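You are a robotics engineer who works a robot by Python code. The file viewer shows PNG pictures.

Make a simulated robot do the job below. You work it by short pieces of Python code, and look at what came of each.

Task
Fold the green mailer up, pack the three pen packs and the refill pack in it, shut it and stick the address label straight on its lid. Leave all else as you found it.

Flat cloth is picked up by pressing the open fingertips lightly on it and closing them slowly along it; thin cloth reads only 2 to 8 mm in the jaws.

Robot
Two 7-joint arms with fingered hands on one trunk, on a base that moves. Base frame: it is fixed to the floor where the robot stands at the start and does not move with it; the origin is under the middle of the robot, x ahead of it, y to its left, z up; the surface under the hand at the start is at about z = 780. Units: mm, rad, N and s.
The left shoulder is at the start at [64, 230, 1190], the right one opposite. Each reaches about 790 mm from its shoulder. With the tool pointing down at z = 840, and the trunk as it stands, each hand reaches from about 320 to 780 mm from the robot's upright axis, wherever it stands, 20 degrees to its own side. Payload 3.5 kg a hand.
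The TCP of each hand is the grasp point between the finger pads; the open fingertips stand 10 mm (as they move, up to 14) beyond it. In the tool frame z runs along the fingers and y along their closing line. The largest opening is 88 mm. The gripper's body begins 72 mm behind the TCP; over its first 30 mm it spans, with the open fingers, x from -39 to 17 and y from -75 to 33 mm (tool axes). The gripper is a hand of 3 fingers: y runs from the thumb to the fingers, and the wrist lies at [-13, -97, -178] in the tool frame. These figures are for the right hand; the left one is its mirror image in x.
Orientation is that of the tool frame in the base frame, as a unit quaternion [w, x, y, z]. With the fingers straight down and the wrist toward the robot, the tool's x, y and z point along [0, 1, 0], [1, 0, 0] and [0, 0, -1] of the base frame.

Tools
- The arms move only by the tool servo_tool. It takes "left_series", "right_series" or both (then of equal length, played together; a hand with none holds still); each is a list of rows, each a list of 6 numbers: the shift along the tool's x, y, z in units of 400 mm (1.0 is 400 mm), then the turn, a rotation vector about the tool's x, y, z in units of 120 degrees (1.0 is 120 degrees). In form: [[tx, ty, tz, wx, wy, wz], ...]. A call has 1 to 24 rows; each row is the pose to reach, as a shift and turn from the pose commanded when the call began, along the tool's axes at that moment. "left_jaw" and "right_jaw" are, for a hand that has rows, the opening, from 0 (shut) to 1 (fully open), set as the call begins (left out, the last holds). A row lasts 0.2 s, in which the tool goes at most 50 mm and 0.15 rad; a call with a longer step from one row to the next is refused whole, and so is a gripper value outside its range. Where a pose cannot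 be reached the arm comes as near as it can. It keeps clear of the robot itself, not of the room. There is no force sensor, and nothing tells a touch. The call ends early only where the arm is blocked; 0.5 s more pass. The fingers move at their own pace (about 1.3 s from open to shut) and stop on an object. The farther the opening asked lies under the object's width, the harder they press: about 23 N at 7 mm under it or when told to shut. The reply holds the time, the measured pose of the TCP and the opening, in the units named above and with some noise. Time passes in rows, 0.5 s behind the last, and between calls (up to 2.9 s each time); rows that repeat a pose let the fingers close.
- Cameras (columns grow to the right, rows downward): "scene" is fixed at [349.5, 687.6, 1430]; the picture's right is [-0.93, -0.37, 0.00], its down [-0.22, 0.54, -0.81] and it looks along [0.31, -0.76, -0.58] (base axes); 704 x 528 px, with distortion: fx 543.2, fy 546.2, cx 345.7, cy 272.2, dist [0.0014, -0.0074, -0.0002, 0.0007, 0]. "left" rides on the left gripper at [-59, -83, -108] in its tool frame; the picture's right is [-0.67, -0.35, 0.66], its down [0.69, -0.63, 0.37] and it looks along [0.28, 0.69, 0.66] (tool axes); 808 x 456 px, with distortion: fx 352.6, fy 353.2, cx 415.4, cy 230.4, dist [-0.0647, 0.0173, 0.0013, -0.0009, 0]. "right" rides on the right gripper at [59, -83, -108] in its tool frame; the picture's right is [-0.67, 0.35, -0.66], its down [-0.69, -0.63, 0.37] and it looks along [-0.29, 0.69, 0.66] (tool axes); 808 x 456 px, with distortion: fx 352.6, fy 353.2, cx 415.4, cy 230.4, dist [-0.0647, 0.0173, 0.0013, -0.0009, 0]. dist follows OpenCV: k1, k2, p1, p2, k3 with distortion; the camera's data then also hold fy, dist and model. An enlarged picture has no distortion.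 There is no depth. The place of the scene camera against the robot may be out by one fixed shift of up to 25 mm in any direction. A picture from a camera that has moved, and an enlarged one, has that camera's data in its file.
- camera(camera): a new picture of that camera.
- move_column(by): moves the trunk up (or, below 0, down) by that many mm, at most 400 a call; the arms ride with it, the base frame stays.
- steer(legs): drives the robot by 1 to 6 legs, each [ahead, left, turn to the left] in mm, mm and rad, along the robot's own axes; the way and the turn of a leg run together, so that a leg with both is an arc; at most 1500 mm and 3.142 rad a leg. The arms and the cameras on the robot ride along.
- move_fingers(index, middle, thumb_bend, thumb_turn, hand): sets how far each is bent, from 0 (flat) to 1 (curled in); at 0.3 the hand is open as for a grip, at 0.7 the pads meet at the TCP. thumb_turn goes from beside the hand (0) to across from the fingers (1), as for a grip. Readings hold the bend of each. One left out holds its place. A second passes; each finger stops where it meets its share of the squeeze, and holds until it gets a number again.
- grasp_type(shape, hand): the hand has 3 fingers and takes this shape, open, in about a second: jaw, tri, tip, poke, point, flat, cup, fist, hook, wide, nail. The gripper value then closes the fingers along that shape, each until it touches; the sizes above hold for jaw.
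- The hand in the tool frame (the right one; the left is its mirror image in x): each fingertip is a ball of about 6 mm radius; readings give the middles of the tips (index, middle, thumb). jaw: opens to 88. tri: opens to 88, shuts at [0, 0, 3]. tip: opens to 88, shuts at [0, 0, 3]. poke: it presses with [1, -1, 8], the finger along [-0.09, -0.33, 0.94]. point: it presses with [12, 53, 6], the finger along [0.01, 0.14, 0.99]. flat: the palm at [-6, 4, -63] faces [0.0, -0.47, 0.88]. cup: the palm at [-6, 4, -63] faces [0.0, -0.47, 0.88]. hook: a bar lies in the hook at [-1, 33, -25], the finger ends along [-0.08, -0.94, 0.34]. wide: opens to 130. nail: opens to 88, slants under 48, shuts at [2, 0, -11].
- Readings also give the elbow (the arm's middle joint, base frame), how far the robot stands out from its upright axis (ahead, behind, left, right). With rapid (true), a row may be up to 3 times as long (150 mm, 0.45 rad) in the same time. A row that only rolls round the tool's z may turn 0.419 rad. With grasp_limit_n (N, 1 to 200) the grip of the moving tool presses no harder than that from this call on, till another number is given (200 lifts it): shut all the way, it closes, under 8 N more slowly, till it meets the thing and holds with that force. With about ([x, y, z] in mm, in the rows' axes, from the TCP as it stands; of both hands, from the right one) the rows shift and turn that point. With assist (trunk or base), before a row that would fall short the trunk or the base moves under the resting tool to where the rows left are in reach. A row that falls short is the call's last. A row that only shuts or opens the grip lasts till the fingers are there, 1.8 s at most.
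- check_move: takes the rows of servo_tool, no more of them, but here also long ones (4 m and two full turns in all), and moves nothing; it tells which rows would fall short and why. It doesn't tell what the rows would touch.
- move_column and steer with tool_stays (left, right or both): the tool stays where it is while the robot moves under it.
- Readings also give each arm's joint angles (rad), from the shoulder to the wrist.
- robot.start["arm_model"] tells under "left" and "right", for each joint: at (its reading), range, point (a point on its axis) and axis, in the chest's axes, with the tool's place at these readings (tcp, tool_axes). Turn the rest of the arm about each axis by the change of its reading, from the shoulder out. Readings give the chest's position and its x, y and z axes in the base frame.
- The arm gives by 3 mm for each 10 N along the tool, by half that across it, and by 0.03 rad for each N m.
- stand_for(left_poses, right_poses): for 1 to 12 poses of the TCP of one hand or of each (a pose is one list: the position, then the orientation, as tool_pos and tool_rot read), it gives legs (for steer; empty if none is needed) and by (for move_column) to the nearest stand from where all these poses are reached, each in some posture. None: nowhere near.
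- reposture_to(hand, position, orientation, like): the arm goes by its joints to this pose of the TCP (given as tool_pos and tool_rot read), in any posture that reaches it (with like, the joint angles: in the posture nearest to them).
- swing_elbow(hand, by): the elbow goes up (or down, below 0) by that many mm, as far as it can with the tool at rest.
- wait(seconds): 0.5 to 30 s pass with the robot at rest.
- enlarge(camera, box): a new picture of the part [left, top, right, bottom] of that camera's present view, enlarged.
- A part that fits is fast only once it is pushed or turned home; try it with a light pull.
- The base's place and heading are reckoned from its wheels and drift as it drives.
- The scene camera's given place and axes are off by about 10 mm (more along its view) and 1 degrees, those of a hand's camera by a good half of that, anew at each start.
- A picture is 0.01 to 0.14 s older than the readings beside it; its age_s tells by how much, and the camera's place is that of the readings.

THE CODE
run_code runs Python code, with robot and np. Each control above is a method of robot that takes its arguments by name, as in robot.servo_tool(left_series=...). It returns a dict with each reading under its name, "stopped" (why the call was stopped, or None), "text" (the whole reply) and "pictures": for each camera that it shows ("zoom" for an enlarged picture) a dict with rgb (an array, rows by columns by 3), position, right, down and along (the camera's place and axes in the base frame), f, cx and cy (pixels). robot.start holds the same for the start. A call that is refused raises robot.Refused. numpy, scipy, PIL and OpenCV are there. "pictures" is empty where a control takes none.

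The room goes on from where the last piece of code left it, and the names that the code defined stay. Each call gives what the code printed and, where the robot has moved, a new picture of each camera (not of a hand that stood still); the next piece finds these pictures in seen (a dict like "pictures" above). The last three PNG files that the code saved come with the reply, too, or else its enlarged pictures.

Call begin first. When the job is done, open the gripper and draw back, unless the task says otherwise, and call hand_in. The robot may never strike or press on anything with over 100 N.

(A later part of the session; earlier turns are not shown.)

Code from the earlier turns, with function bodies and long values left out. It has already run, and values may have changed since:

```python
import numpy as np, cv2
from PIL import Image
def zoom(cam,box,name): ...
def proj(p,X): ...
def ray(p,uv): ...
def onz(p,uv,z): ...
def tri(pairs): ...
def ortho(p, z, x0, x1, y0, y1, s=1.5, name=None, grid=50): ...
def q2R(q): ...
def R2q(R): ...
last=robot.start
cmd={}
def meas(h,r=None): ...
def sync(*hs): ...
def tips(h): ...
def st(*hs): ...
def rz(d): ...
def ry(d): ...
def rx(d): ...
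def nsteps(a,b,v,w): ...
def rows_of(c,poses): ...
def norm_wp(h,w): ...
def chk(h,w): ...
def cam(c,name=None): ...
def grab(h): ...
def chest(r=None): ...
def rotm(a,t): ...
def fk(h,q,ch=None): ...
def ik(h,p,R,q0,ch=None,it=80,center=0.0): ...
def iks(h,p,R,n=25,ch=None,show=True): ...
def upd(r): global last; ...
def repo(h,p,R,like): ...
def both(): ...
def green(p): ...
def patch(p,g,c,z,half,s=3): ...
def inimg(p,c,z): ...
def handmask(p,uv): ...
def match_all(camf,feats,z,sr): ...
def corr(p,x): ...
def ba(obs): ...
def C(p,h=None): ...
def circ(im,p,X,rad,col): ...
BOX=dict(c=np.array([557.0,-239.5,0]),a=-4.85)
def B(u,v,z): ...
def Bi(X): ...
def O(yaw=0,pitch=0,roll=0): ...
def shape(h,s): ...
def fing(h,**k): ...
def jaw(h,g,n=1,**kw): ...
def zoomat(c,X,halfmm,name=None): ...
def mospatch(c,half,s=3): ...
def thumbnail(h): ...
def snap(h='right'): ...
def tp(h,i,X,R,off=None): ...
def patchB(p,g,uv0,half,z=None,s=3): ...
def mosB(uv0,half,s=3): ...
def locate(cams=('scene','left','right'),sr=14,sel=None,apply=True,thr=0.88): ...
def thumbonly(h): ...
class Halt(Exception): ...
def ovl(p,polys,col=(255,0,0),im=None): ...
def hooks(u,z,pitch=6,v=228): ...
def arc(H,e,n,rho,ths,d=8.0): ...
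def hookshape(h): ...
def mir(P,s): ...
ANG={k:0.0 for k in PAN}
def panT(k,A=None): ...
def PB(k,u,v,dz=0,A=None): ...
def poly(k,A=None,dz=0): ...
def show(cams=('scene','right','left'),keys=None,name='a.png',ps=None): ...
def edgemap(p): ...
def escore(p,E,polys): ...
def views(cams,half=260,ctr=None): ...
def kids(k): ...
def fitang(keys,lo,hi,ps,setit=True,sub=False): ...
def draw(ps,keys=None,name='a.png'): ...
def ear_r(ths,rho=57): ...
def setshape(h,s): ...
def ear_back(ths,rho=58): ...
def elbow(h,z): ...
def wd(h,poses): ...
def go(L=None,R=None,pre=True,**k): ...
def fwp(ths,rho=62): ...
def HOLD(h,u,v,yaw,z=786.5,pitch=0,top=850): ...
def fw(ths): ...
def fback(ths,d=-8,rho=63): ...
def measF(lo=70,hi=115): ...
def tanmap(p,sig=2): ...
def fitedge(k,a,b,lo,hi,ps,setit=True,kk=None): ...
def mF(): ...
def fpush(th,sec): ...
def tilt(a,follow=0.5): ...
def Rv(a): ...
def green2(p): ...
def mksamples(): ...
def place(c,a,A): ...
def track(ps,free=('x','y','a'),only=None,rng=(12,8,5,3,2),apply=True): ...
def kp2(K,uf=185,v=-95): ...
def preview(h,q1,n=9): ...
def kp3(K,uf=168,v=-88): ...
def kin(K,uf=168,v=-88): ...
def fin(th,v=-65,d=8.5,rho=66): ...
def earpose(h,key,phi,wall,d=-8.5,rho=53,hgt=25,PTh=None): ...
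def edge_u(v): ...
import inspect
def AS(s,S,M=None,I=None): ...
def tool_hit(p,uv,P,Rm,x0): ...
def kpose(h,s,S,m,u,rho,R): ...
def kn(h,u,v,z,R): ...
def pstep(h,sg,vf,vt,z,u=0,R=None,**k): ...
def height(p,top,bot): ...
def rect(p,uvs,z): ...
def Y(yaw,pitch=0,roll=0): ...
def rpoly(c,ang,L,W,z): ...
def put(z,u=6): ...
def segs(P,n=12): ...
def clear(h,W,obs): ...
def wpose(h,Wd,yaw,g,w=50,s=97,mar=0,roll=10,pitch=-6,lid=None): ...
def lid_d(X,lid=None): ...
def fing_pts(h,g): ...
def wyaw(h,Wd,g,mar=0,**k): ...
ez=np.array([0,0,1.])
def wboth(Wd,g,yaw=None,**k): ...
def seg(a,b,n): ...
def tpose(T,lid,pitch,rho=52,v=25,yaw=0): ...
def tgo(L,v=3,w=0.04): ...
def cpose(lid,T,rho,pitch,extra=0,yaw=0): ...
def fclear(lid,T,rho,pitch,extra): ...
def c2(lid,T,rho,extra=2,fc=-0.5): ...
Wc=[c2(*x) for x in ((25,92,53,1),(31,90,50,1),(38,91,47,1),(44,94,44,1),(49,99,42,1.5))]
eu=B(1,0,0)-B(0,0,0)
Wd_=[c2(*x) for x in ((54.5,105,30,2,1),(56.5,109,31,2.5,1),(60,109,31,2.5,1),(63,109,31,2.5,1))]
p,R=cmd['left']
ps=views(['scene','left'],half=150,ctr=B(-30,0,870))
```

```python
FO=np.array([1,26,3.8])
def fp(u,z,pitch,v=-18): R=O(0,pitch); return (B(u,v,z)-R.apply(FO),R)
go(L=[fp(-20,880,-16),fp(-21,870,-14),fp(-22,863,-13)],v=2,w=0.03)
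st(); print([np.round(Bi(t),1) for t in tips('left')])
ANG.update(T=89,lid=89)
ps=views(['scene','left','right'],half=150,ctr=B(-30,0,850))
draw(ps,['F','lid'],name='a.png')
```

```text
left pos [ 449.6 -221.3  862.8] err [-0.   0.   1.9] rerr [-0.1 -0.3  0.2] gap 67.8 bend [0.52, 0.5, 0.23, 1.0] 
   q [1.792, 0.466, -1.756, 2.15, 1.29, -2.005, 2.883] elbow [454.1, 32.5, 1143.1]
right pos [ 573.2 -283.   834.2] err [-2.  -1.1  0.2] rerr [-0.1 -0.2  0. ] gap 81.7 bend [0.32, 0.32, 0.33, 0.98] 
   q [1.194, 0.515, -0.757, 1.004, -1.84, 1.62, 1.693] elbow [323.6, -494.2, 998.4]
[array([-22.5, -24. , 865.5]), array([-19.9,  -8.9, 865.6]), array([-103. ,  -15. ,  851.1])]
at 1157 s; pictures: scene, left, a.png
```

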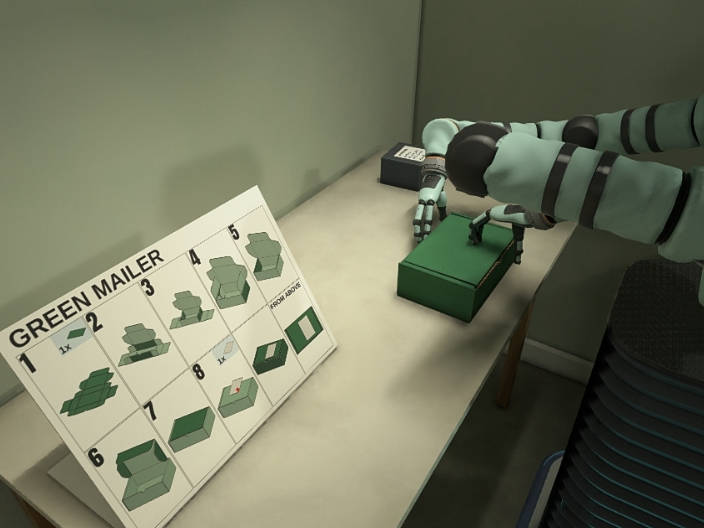

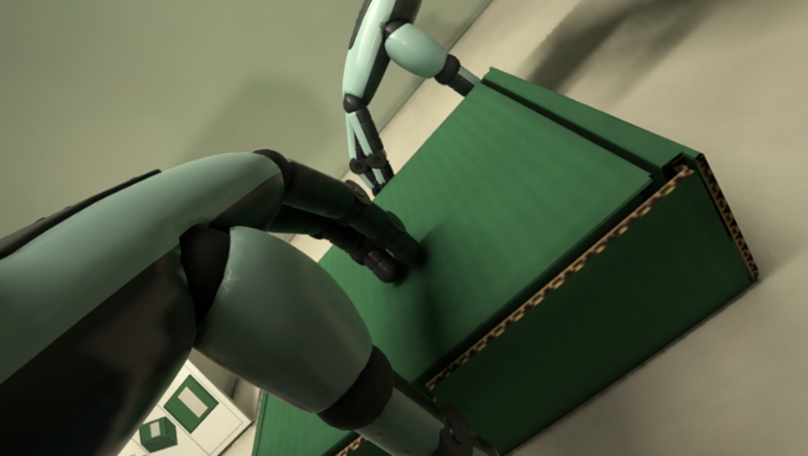

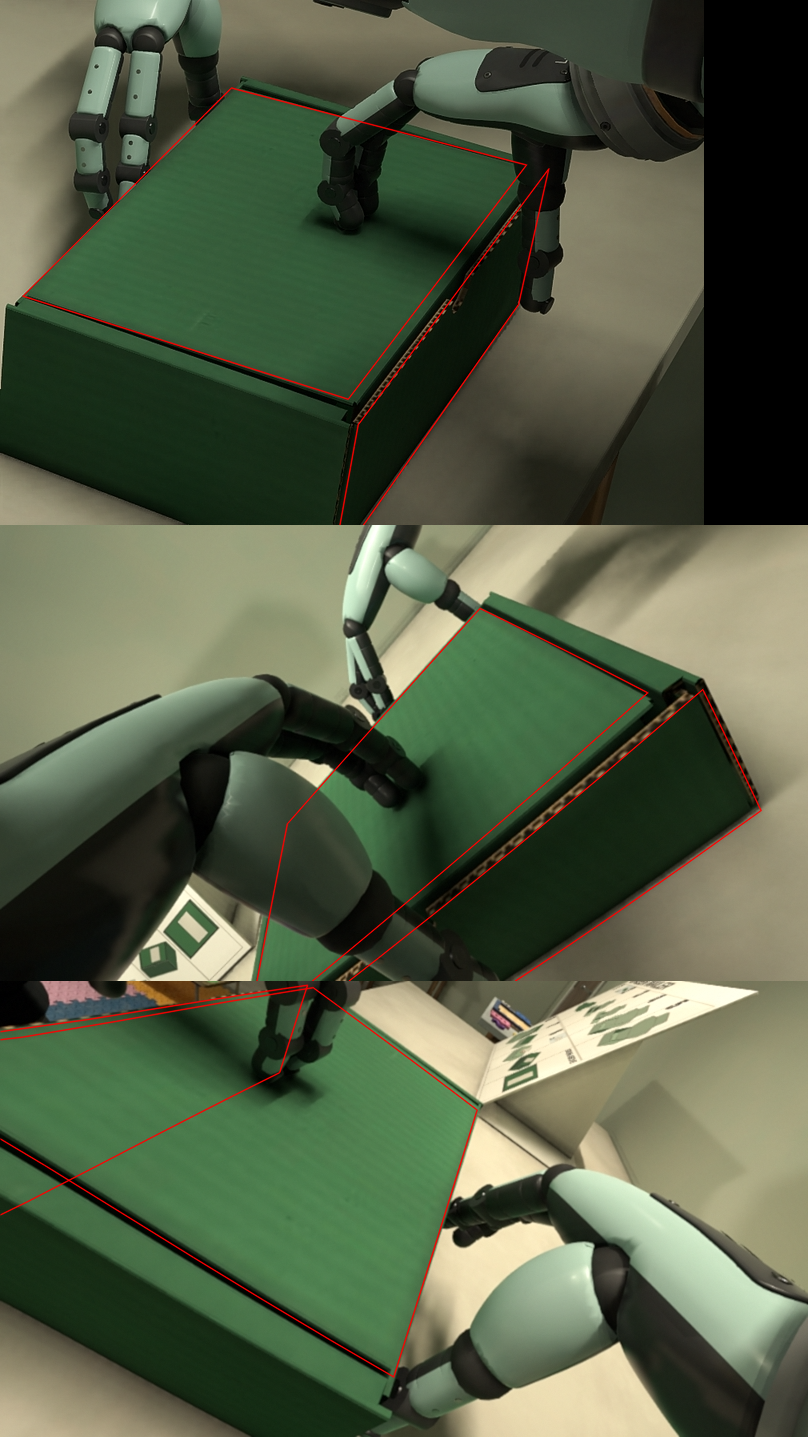

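```python
go(L=fp(-22,860,-13),v=1); print([np.round(Bi(t),1) for t in tips('left')])
go(R=[(B(102,-55,840),O(90,-8,14)),(B(100,-90,890),O(90,-6,10)),(B(70,-220,930),O(88,0,0))],v=12)
upd(robot.wait(seconds=25))
z0=zoomat('scene',B(-60,60,855),70,'b.png')
go(L=fp(-22,885,-13),v=3)
go(L=[(B(-20,40,930),O(-30,-5)),(B(-20,190,940),O(-70,0))],v=20,lj=0.6)
upd(robot.wait(seconds=5))
z1=zoomat('scene',B(-60,60,855),70,'c.png')
ps=views(['scene','left','right'],half=180,ctr=B(-10,0,850))
ANG.update(lid=90,T=88)
track(ps,free=('x','y','a'),only=['base','F','Sl','Sr','K','Ml','Mr'])
draw(ps,['F','lid','Sl','Sr'],name='a.png')
```

```text
[array([-23.6, -24.3, 862.2]), array([-21. ,  -9.2, 862.3]), array([-104.1,  -15.3,  847.8])]
track {'x': (502.1, 0.5), 'y': (-215.2, 1.4), 'a': (-10.8, 0.4)} n [39, 21, 74] med 0.83
at 1198 s; pictures: scene, right, left, b.png, c.png, a.png
```

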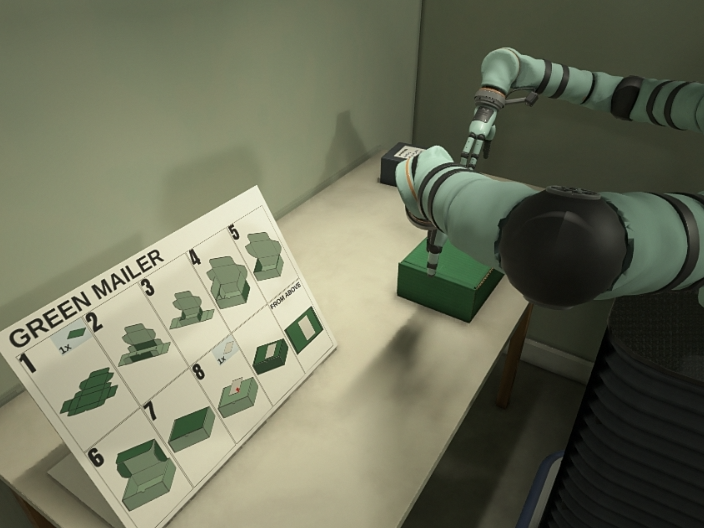

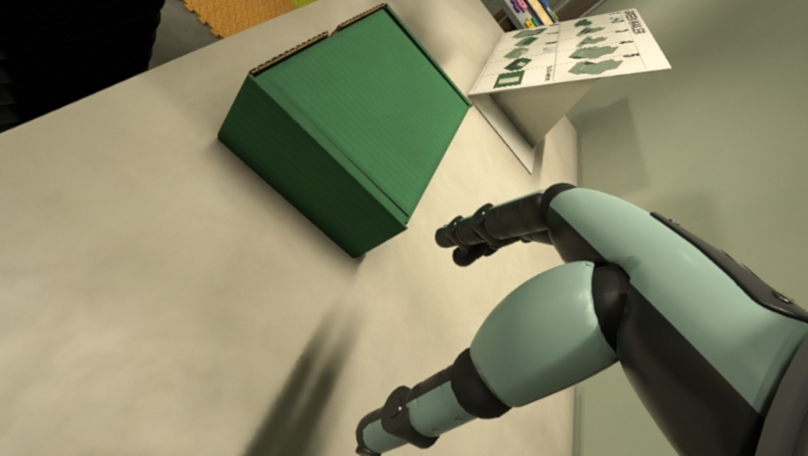

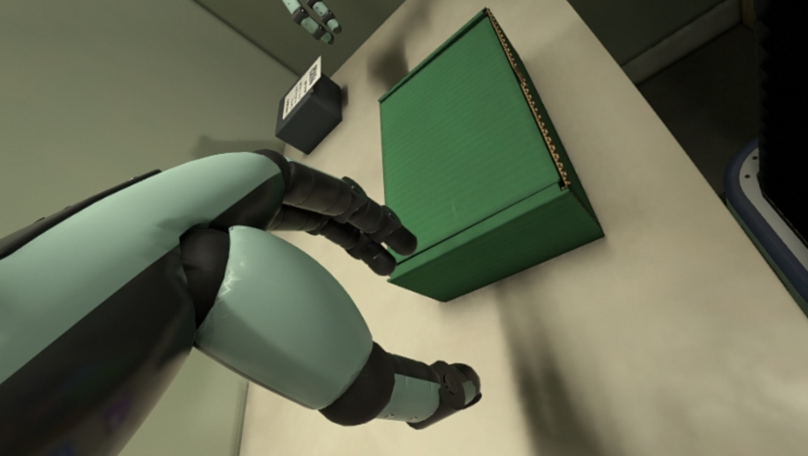

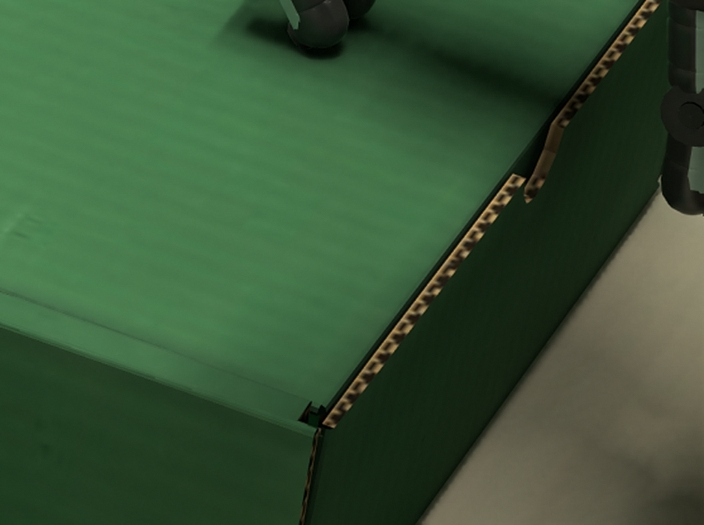

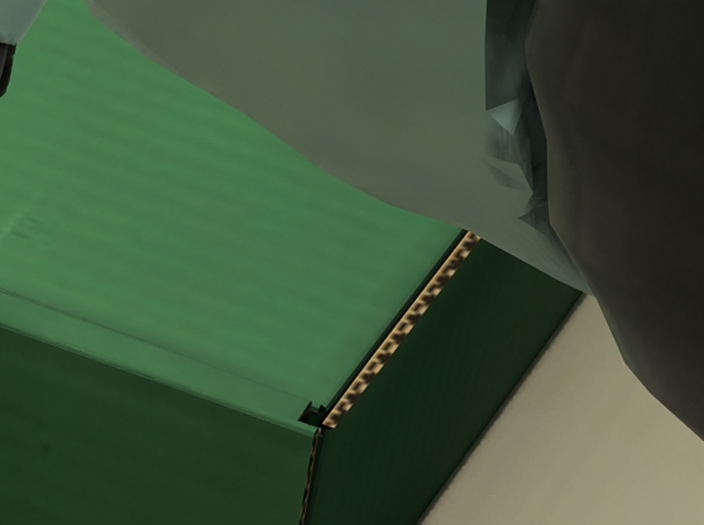

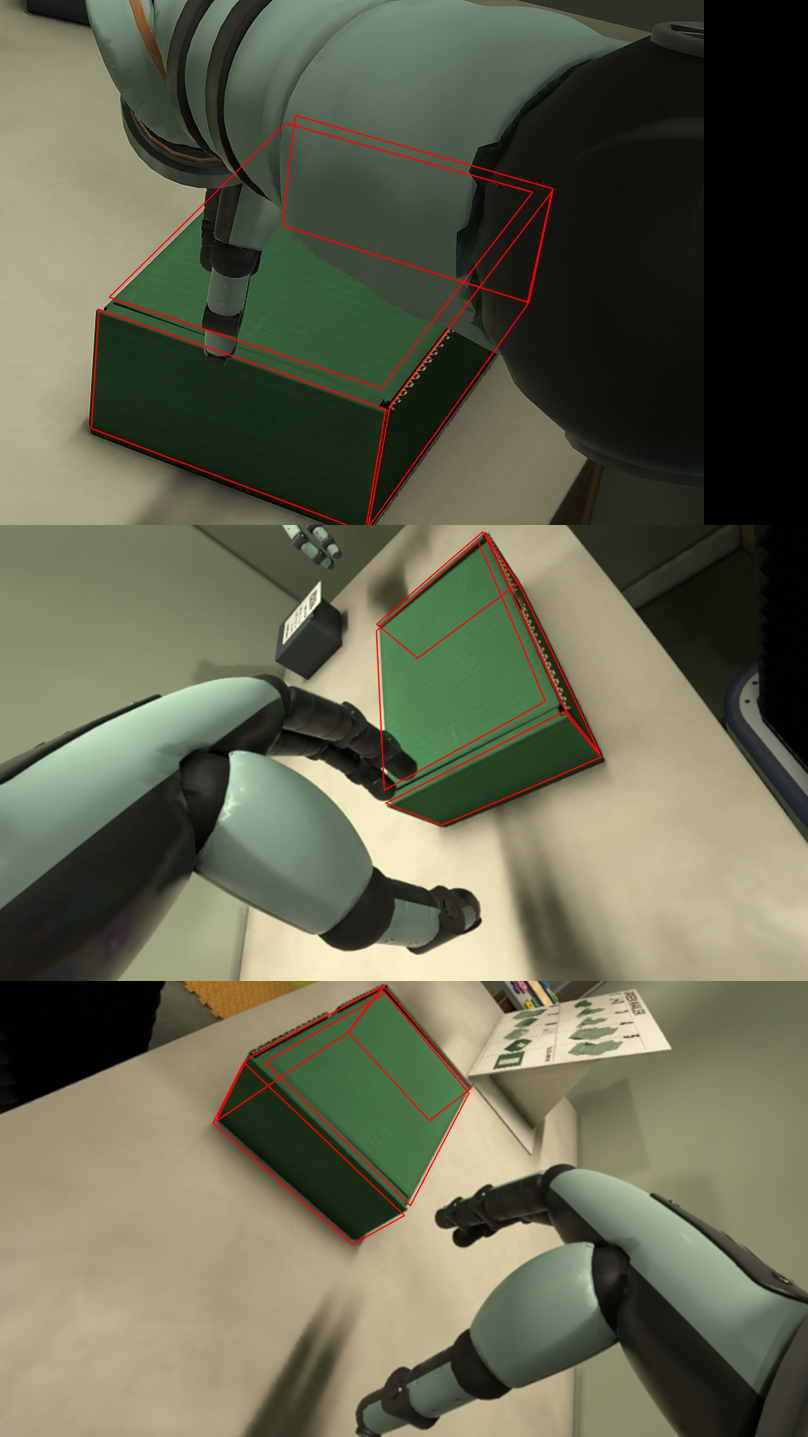

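```python
go(L=(B(-40,260,960),O(-30,0)),v=25)
W=[(np.array([500,-480,960.]),Y(40,0)),(np.array([540,-520,950.]),Y(5,-15))]
print(wd('right',W),chk('right',W)[:300])
zs=zoomat('scene',np.array([715,-600,850.]),110,'a.png')
zc=zoomat('scene',np.array([700,170,850.]),130,'b.png')
zl=zoomat('left',np.array([690,140,850.]),120,'c.png')
```

```text
[398, 366] every row is in reach
right fingertips at the last pose, as now bent (base frame): [[585.0, -510.0, 961.0], [587.0, -525.0, 961.0], [492.0, -524.0, 936.0]]
at 1200 s; pictures: scene, left, a.png, b.png, c.png
```

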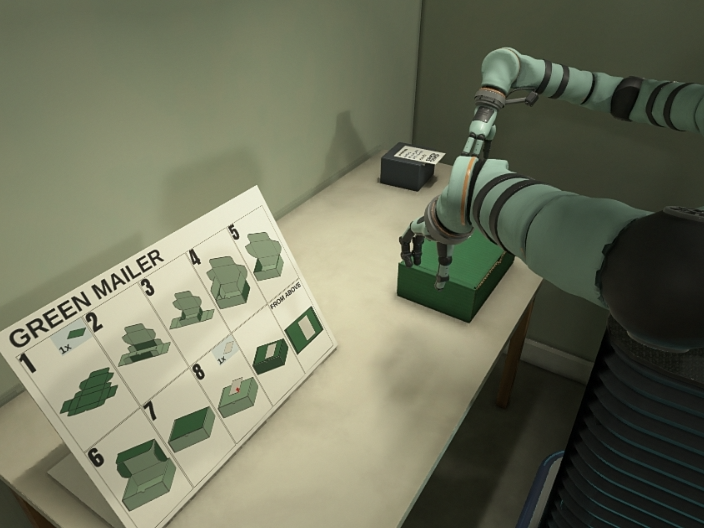

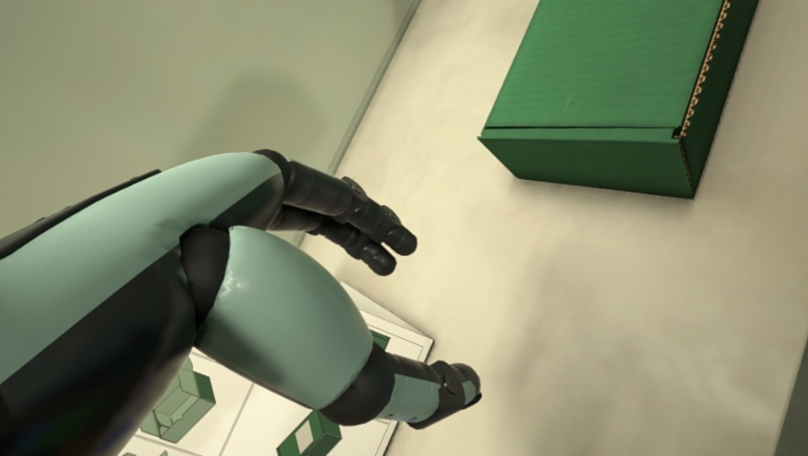

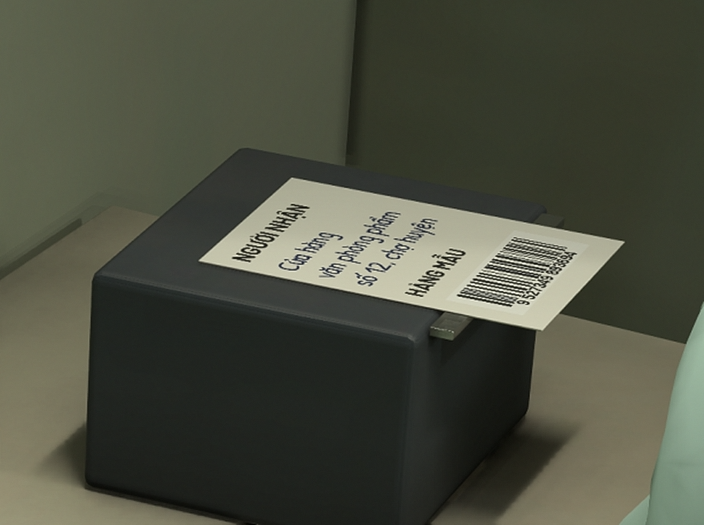

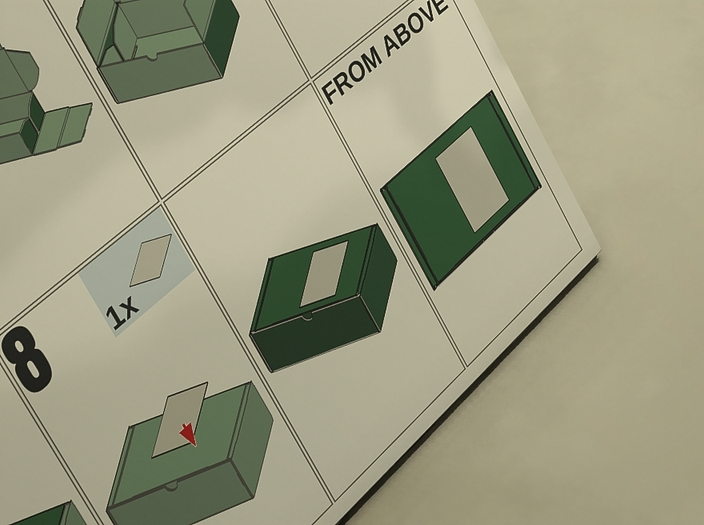

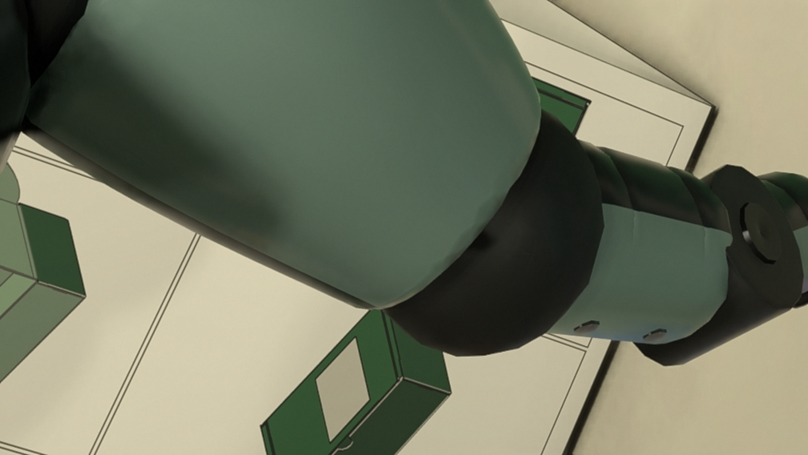

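```python
Hm=cv2.getPerspectiveTransform(np.float32([(381,189),(492,91),(541,186),(435,289)]),np.float32([(76.5,118.5),(76.5,-118.5),(-76.5,-118.5),(-76.5,118.5)]))
Lc=cv2.perspectiveTransform(np.float32([[(436,158),(472,127),(509,200),(475,233)]]),Hm)[0]; print(Lc.round(1),Lc.mean(0))
go(R=W,v=25,rj=0.5); st()
zr=zoomat('right',np.array([715,-600,850.]),110,'a.png')
zs=zoomat('scene',np.array([715,-600,850.]),110)
```

```text
[[ 58.   18.5]
 [ 56.8 -58.9]
 [-58.2 -57.2]
 [-58.6  19.5]] [ -0.504 -19.538]
left pos [510.   48.7 962.2] err [-1.5  1.   2.2] rerr [-0.4  0.1 -0.2] gap 52.5 bend [0.46, 0.46, 0.46, 0.99] 
   q [1.85, 1.773, -1.744, 2.314, 1.628, -0.792, 0.702] elbow [275.0, 345.5, 1218.6]
right pos [ 538.9 -517.7  950. ] err [-1.1  2.3  0. ] rerr [-0.3 -0.3  0.2] gap 43.4 bend [0.5, 0.5, 0.5, 1.0] 
   q [0.595, 0.925, -0.054, 1.986, -2.737, 1.494, 3.018] elbow [159.3, -625.4, 955.1]
at 1203 s; pictures: scene, right, a.png
```

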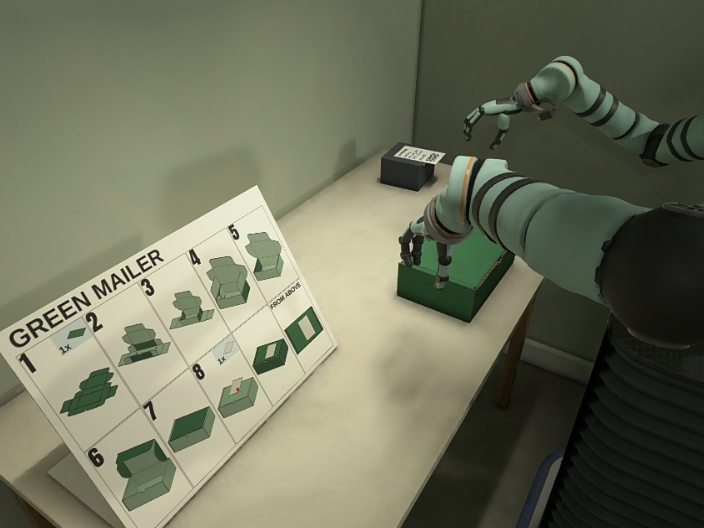

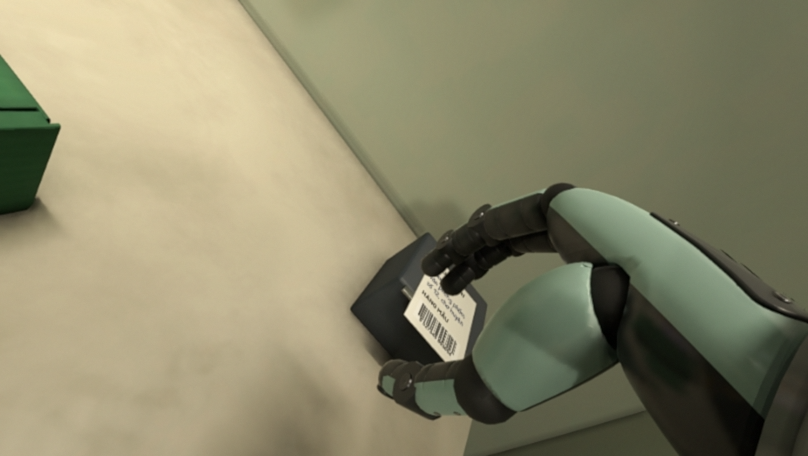

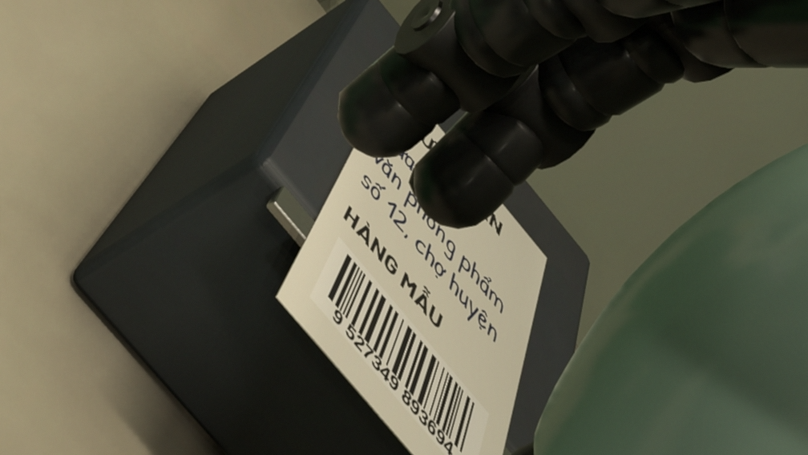

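```python
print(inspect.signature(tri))
print('NL',tri([(zs,(542,331)),(zr,(277,297))]))
print('FR',tri([(zs,(292,178)),(zr,(546,259))]))
print('block top NL',tri([(zs,(416,336)),(zr,(262,165))]))
print('bar',tri([(zs,(453,336)),(zr,(269,206))]))
print('block foot',onz(zr,(74,280),779.5),onz(zs,(86,487),779.5))
for z in (848,851,854):
    print(z); rect(zs,[(542,331),(199,262),(292,178),(624,241)],z)
```

```text
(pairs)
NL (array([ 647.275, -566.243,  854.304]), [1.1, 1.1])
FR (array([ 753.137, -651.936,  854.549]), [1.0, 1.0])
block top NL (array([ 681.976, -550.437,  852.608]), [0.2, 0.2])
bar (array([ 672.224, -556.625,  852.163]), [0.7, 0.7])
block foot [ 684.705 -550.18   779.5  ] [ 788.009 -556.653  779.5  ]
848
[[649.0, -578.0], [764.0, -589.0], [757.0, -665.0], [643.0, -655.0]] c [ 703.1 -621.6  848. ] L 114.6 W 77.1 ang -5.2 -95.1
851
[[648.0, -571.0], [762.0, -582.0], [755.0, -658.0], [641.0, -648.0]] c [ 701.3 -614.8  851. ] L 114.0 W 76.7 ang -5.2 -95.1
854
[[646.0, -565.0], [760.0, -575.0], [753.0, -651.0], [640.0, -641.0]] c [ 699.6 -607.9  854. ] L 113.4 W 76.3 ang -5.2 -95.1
at 1203 s; pictures: none, as the robot has not moved
```

```python
LY=-5.2; el=np.array([np.cos(np.radians(LY)),np.sin(np.radians(LY)),0]); nl=np.array([-el[1],el[0],0])
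LC=np.array([699.8,-607.8,854.3]); LN=LC-el*56.7
BOX['c'][:2]=[501.8,-212.5]; BOX['a']=-10.7
for nm,p,R in (('pre',LN-el*40+ez*10,Y(LY,-62)),('grip',LN+el*9,Y(LY,-62)),('lift',LN+el*-10+ez*70,Y(LY,-62)),('place',B(-46,-19.5,876),O(0,-65)),('place+80',B(34,-19.5,876),O(0,-65))):
    print(nm,p.round(0),wd('right',[(p,R)])); iks('right',p,R,n=30)
for u in (-46,0,34):
    print(u,robot.stand_for(right_poses=[[float(x) for x in B(u,-19.5,876)]+R2q(O(0,-65))])['text'][:100].replace('\n',' '))
```

```text
pre [ 603. -599.  864.] [468]
   [ 0.75  1.18 -1.09  1.51  1.64  0.93 -0.79] margin 1.0 elbow [ 162. -651. 1012.] wrist [ 401. -593.  862.]
   [0.35 0.54 0.02 1.49 0.   0.09 0.49] margin 0.94 elbow [ 118. -542.  861.] wrist [ 401. -593.  862.]
   [ 0.41  0.22  0.4   1.49  1.7  -0.43 -1.3 ] margin 0.62 elbow [ 147. -462.  832.] wrist [ 401. -593.  862.]
   [ 0.43  0.17  0.47  1.49 -1.73  0.5   1.61] margin 0.57 elbow [ 154. -449.  831.] wrist [ 401. -593.  862.]
   [ 0.4   0.85 -0.36  1.49 -1.51 -0.41  2.59] margin 0.41 elbow [ 119. -605.  916.] wrist [ 401. -593.  862.]
   [ 0.71 -0.14  1.02  1.51  1.47 -1.   -1.29] margin 0.26 elbow [ 224. -367.  855.] wrist [ 401. -593.  862.]
   [ 0.35  0.57 -0.01  1.49 -2.74 -0.09 -2.93] margin 0.07 elbow [ 117. -547.  865.] wrist [ 401. -593.  862.]
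   [ 1.47  1.13 -2.23  1.51 -0.44 -1.52 -2.94] margin 0.06 elbow [ 257. -623. 1109.] wrist [ 401. -593.  862.]
grip [ 652. -603.  854.] [511]
   [ 0.82  1.02 -1.05  1.25  1.56  0.81 -0.65] margin 1.22 elbow [ 198. -625.  989.] wrist [ 450. -598.  852.]
   [ 0.52  0.52 -0.02  1.24  0.    0.19  0.42] margin 0.93 elbow [ 170. -537.  874.] wrist [ 450. -598.  852.]
   [ 0.61  0.16  0.54  1.24 -1.62  0.53  1.35] margin 0.56 elbow [ 204. -448.  852.] wrist [ 450. -598.  852.]
   [ 0.83 -0.07  1.07  1.25  1.5  -0.94 -1.47] margin 0.33 elbow [ 256. -386.  876.] wrist [ 450. -598.  852.]
   [ 0.63  0.88 -0.62  1.24 -1.52 -0.54  2.82] margin 0.18 elbow [ 176. -605.  940.] wrist [ 450. -598.  852.]
   [ 1.43  1.   -2.18  1.25 -0.47 -1.38 -2.91] margin 0.1 elbow [ 280. -600. 1085.] wrist [ 450. -598.  852.]
   [ 0.52  0.58 -0.1   1.24 -2.65 -0.21 -2.93] margin 0.07 elbow [ 168. -548.  881.] wrist [ 450. -598.  852.]
lift [ 633. -602.  924.] [463]
   [ 0.46  0.63 -0.01  1.52  0.07 -0.08  0.59] margin 0.99 elbow [ 148. -563.  885.] wrist [ 431. -596.  922.]
   [ 0.47  0.72 -0.12  1.52 -0.86 -0.13  1.65] margin 0.99 elbow [ 144. -582.  900.] wrist [ 431. -596.  922.]
   [ 0.55  0.99 -0.47  1.53  1.83  0.44 -1.02] margin 0.99 elbow [ 148. -629.  959.] wrist [ 431. -596.  922.]
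   [ 0.9   1.25 -1.12  1.54  1.83  0.84 -0.83] margin 0.97 elbow [ 179. -656. 1047.] wrist [ 431. -596.  922.]
   [ 0.47  0.47  0.16  1.52  1.17 -0.21 -0.61] margin 0.87 elbow [ 158. -527.  863.] wrist [ 431. -596.  922.]
   [ 0.54  0.97 -0.44  1.53 -1.1  -0.41  2.31] margin 0.69 elbow [ 147. -626.  953.] wrist [ 431. -596.  922.]
   [ 0.57  0.17  0.51  1.53 -2.11  0.57  1.92] margin 0.57 elbow [ 194. -452.  847.] wrist [ 431. -596.  922.]
   [ 0.83 -0.11  1.01  1.54  1.28 -0.99 -1.11] margin 0.29 elbow [ 255. -373.  875.] wrist [ 431. -596.  922.]
   [ 0.46  0.61  0.01  1.52 -2.82  0.08 -2.9 ] margin 0.04 elbow [ 149. -559.  882.] wrist [ 431. -596.  922.]
   [ 1.65  1.17 -2.29  1.54 -0.43 -1.38 -2.99] margin 0.01 elbow [ 259. -620. 1151.] wrist [ 431. -596.  922.]
place [ 453. -223.  876.] [360]
   [ 0.14  0.15 -0.93  2.01 -1.26 -1.15  1.67] margin 0.51 elbow [  59. -404.  809.] wrist [ 252. -198.  863.]
   [ 0.06  0.08 -0.86  2.    1.23  1.01 -2.04] margin 0.49 elbow [  37. -381.  809.] wrist [ 252. -198.  863.]
place+80 [ 532. -238.  876.] [400]
   [ 0.35  0.15 -0.81  1.84  1.42  1.11 -2.04] margin 0.55 elbow [ 126. -409.  817.] wrist [ 331. -213.  863.]
   [ 0.34  0.14 -0.8   1.84 -1.13 -1.1   1.69] margin 0.54 elbow [ 125. -408.  816.] wrist [ 331. -213.  863.]
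   [ 0.05 -0.26 -0.49  1.82  1.17  0.49 -1.81] margin 0.14 elbow [  57. -290.  823.] wrist [ 331. -213.  863.]
   [ 1.52  0.37 -2.02  1.85  0.89 -2.85 -2.81] margin 0.01 elbow [ 365. -433. 1045.] wrist [ 331. -213.  863.]
-46 legs: [] by: 0.0
0 legs: [] by: 0.0
34 legs: [] by: 0.0
at 1203 s; pictures: scene
```

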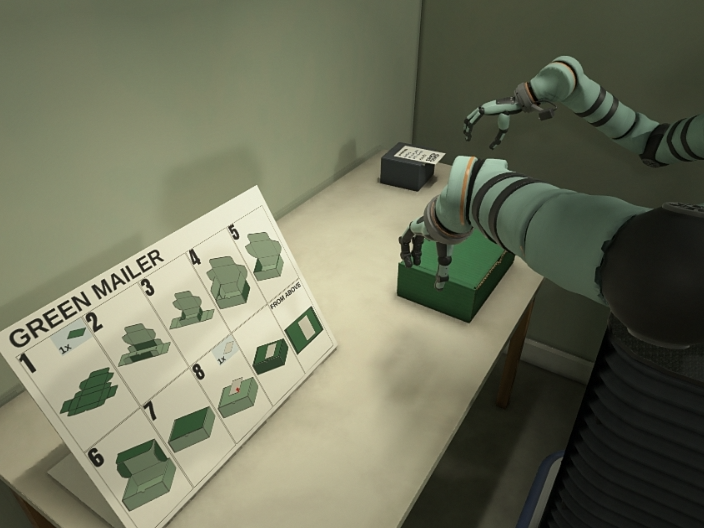

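```python
like=[0.9,1.25,-1.12,1.54,1.83,0.84,-0.83]
go(R=(np.array([540,-520,1030.]),Y(10,-15)),v=25)
pt=np.array([560,-560,1020.]); q,e,mg,P=ik('right',pt,Y(LY,-55),like,center=0.1); print(q.round(2),e,mg); preview('right',q,11)
```

```text
[ 1.14  1.64 -1.29  2.1   2.35  0.93 -1.19] 7.507452078392139e-07 0.4091204953059142
  tcp [ 538. -519. 1035.] cam [ 420. -479. 1117.] elb [ 188. -639. 1009.]
  tcp [ 494. -440. 1017.] cam [ 379. -467. 1106.] elb [ 188. -645. 1026.]
  tcp [ 440. -380. 1021.] cam [ 353. -470. 1101.] elb [ 186. -651. 1042.]
  tcp [ 390. -338. 1049.] cam [ 341. -471. 1095.] elb [ 184. -656. 1058.]
  tcp [ 361. -315. 1097.] cam [ 337. -461. 1090.] elb [ 180. -661. 1074.]
  tcp [ 366. -311. 1153.] cam [ 338. -443. 1091.] elb [ 174. -665. 1089.]
  tcp [ 405. -329. 1196.] cam [ 349. -426. 1099.] elb [ 167. -668. 1104.]
  tcp [ 468. -369. 1208.] cam [ 375. -420. 1104.] elb [ 158. -671. 1118.]
  tcp [ 530. -428. 1178.] cam [ 408. -430. 1093.] elb [ 148. -674. 1131.]
  tcp [ 566. -496. 1109.] cam [ 431. -456. 1061.] elb [ 137. -675. 1144.]
  tcp [ 560. -560. 1020.] cam [ 430. -489. 1014.] elb [ 124. -677. 1156.]
at 1204 s; pictures: scene, right
```

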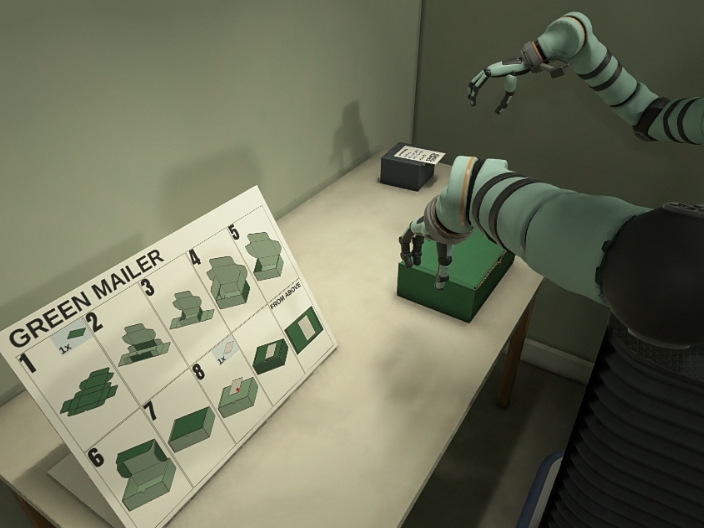

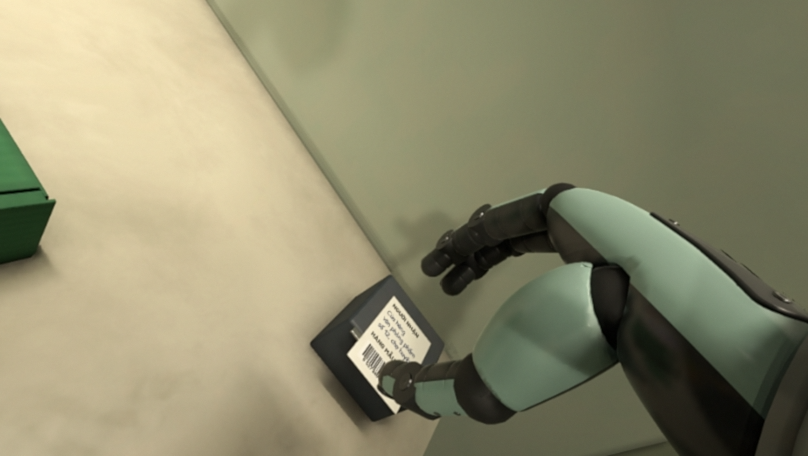

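```python
go(L=(np.array([470,380,900.]),Y(-10,0)),v=30)
ok=repo('right',pt,Y(LY,-55),like); print(ok); st()
```

```text
ik [ 1.15  1.64 -1.29  2.09  2.35  0.92 -1.18] 0.0 0.42
True
left pos [469.2 379.9 898.3] err [-0.8 -0.1 -1.7] rerr [-0.4 -0.3 -0.1] gap 52.5 bend [0.46, 0.46, 0.46, 0.99] 
   q [1.801, 2.321, -2.124, 1.862, 2.124, -0.593, -0.234] elbow [112.4, 373.2, 1193.6]
right pos [ 560.5 -560.2 1019.7] err [0. 0. 0.] rerr [0. 0. 0.] gap 43.4 bend [0.5, 0.5, 0.5, 1.0] 
   q [1.107, 1.639, -1.232, 2.11, 2.381, 0.915, -1.216] elbow [123.7, -679.0, 1153.4]
at 1212 s; pictures: scene, right, left
```

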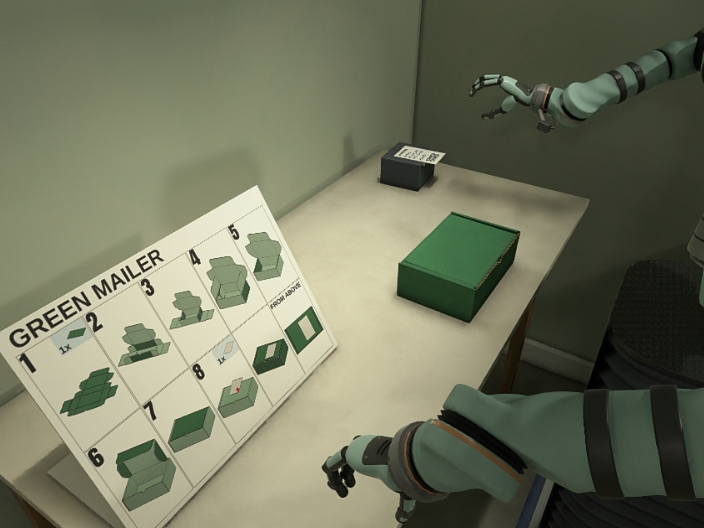

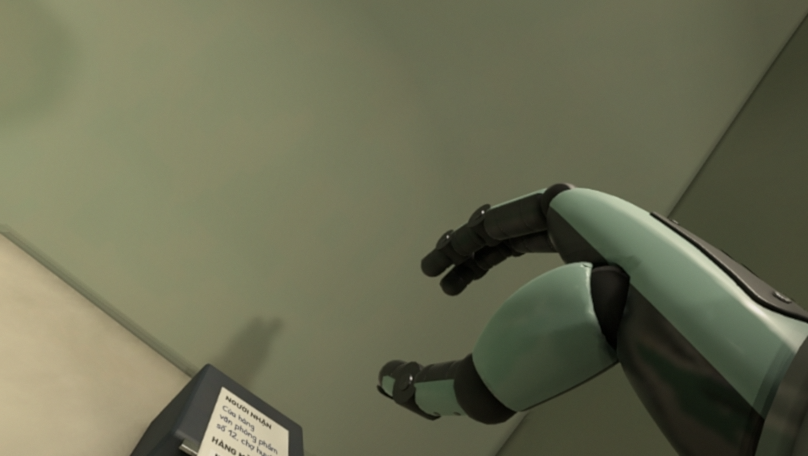

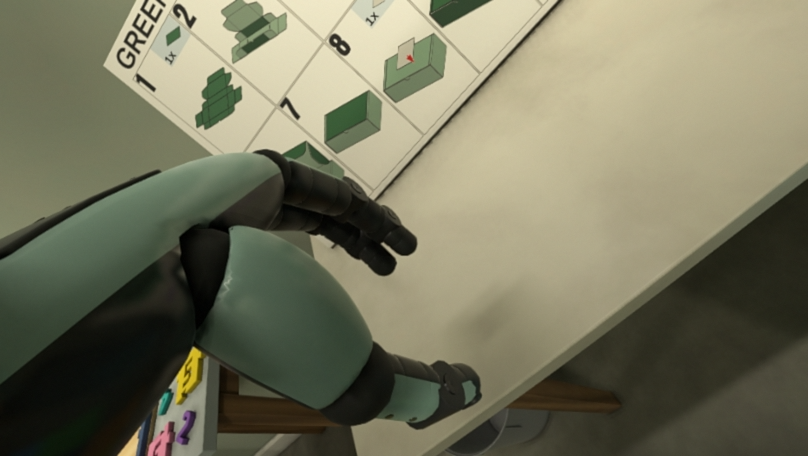

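```python
RL=Y(LY,-65)
W=[(LN-el*50+ez*50,RL),(LN-el*30+ez*1.5,RL)]
print(chk('right',W)[:200])
go(R=W[0],v=20,rj=26/88); go(R=W[1],v=10); st()
def Lf(X): return np.round([(X-LN)@el,(X-LN)@nl,X[2]-LN[2]],1)
print([Lf(t) for t in tips('right')])
lab=np.array([LN+nl*38.2,LN+nl*38.2+el*113.4,LN-nl*38.2+el*113.4,LN-nl*38.2])
zs=zoomat('scene',LN+ez*0,110); pr=C(cam('right'),'right')
Image.fromarray(ovl(zs,[lab])).save('a.png'); Image.fromarray(ovl(pr,[lab])).save('b.png')
```

```text
every row is in reach
right fingertips at the last pose, as now bent (base frame): [[630.0, -597.0, 880.0], [627.0, -610.0, 881.0], [604.0, -599.0, 829.0]]
left pos [469.1 379.9 898.3] err [-0.9 -0.1 -1.7] rerr [-0.4 -0.3 -0.1] gap 52.5 bend [0.46, 0.46, 0.46, 0.99] 
   q [1.801, 2.325, -2.119, 1.864, 2.126, -0.599, -0.234] elbow [111.9, 375.1, 1194.0]
right pos [ 612.1 -599.3  855.5] err [-1.4  0.6 -0.3] rerr [-0.2 -0.6  0.1] gap 25.5 bend [0.58, 0.58, 0.59, 1.0] 
   q [0.866, 1.152, -1.281, 1.422, 1.573, 1.096, -0.731] elbow [186.0, -645.1, 1016.9]
[array([-20.9,   6. ,  17.6]), array([-20.8,  -8.6,  17.4]), array([-37.3,   0.5, -17.5])]
at 1216 s; pictures: scene, right, a.png, b.png
```

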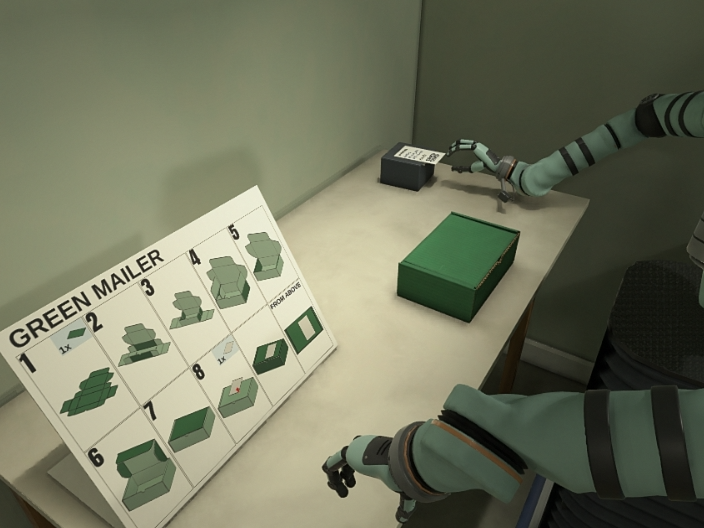

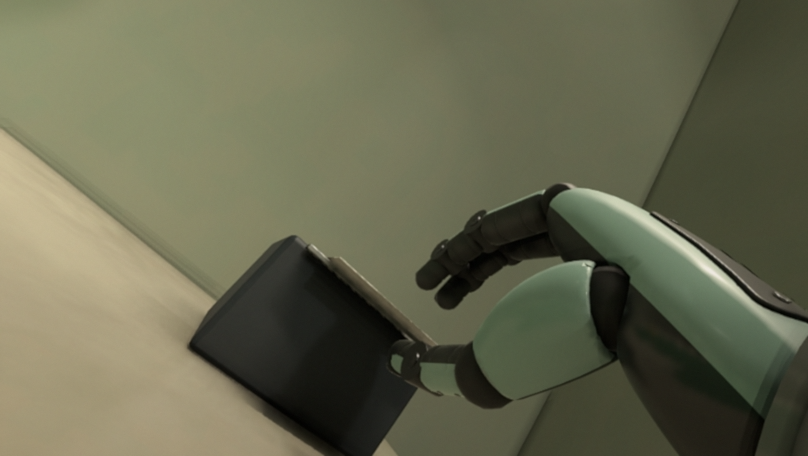

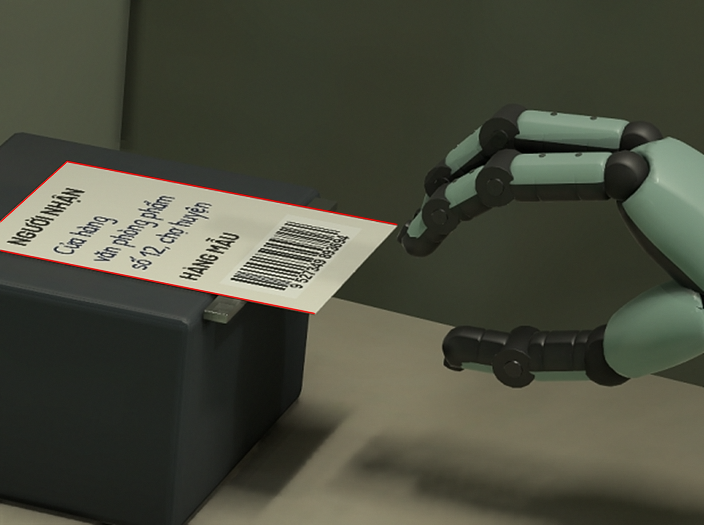

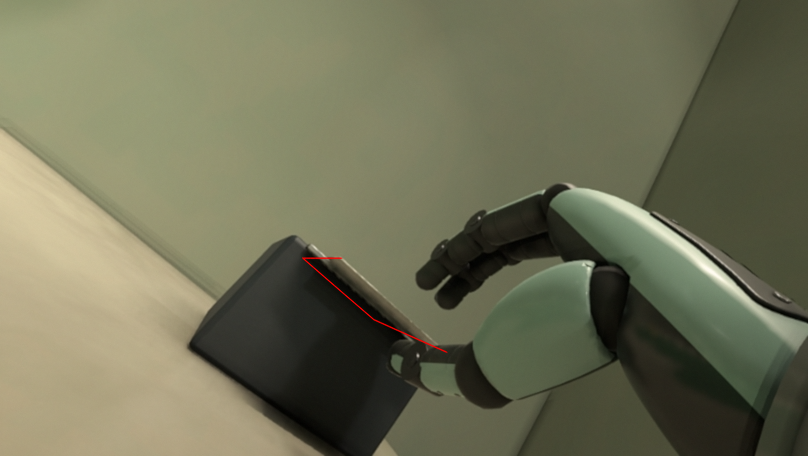

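```python
go(R=(LN+el*12.5+ez*1.7,RL),v=5); print([Lf(t) for t in tips('right')])
z0=zoomat('scene',LN,70,'b.png')
go(R=(None,None),rj=0.0,hold=8,grasp_limit_n=10); st(); print([Lf(t) for t in tips('right')])
zs=zoomat('scene',LN+el*30,110,'a.png')
```

```text
[array([23.2,  5.1, 18.1]), array([23.3, -9.5, 17.8]), array([  6.7,  -0.3, -17. ])]
left pos [469.1 380.  898.2] err [-0.9  0.  -1.8] rerr [-0.4 -0.3 -0.1] gap 52.5 bend [0.46, 0.46, 0.46, 0.99] 
   q [1.801, 2.32, -2.126, 1.862, 2.124, -0.592, -0.236] elbow [113.3, 371.7, 1192.6]
right pos [ 655.5 -603.9  856.3] err [-0.3 -0.1  0.3] rerr [-0.2 -0.8  0.1] gap 0.0 bend [0.7, 0.69, 0.7, 1.0] 
   q [0.958, 1.033, -1.312, 1.201, 1.553, 1.023, -0.613] elbow [219.7, -621.1, 1007.8]
[array([17.7,  6.1,  6.2]), array([18.6, -9.2,  5.7]), array([13.8, -0.2, -2.9])]
at 1221 s; pictures: scene, right, b.png, a.png
```

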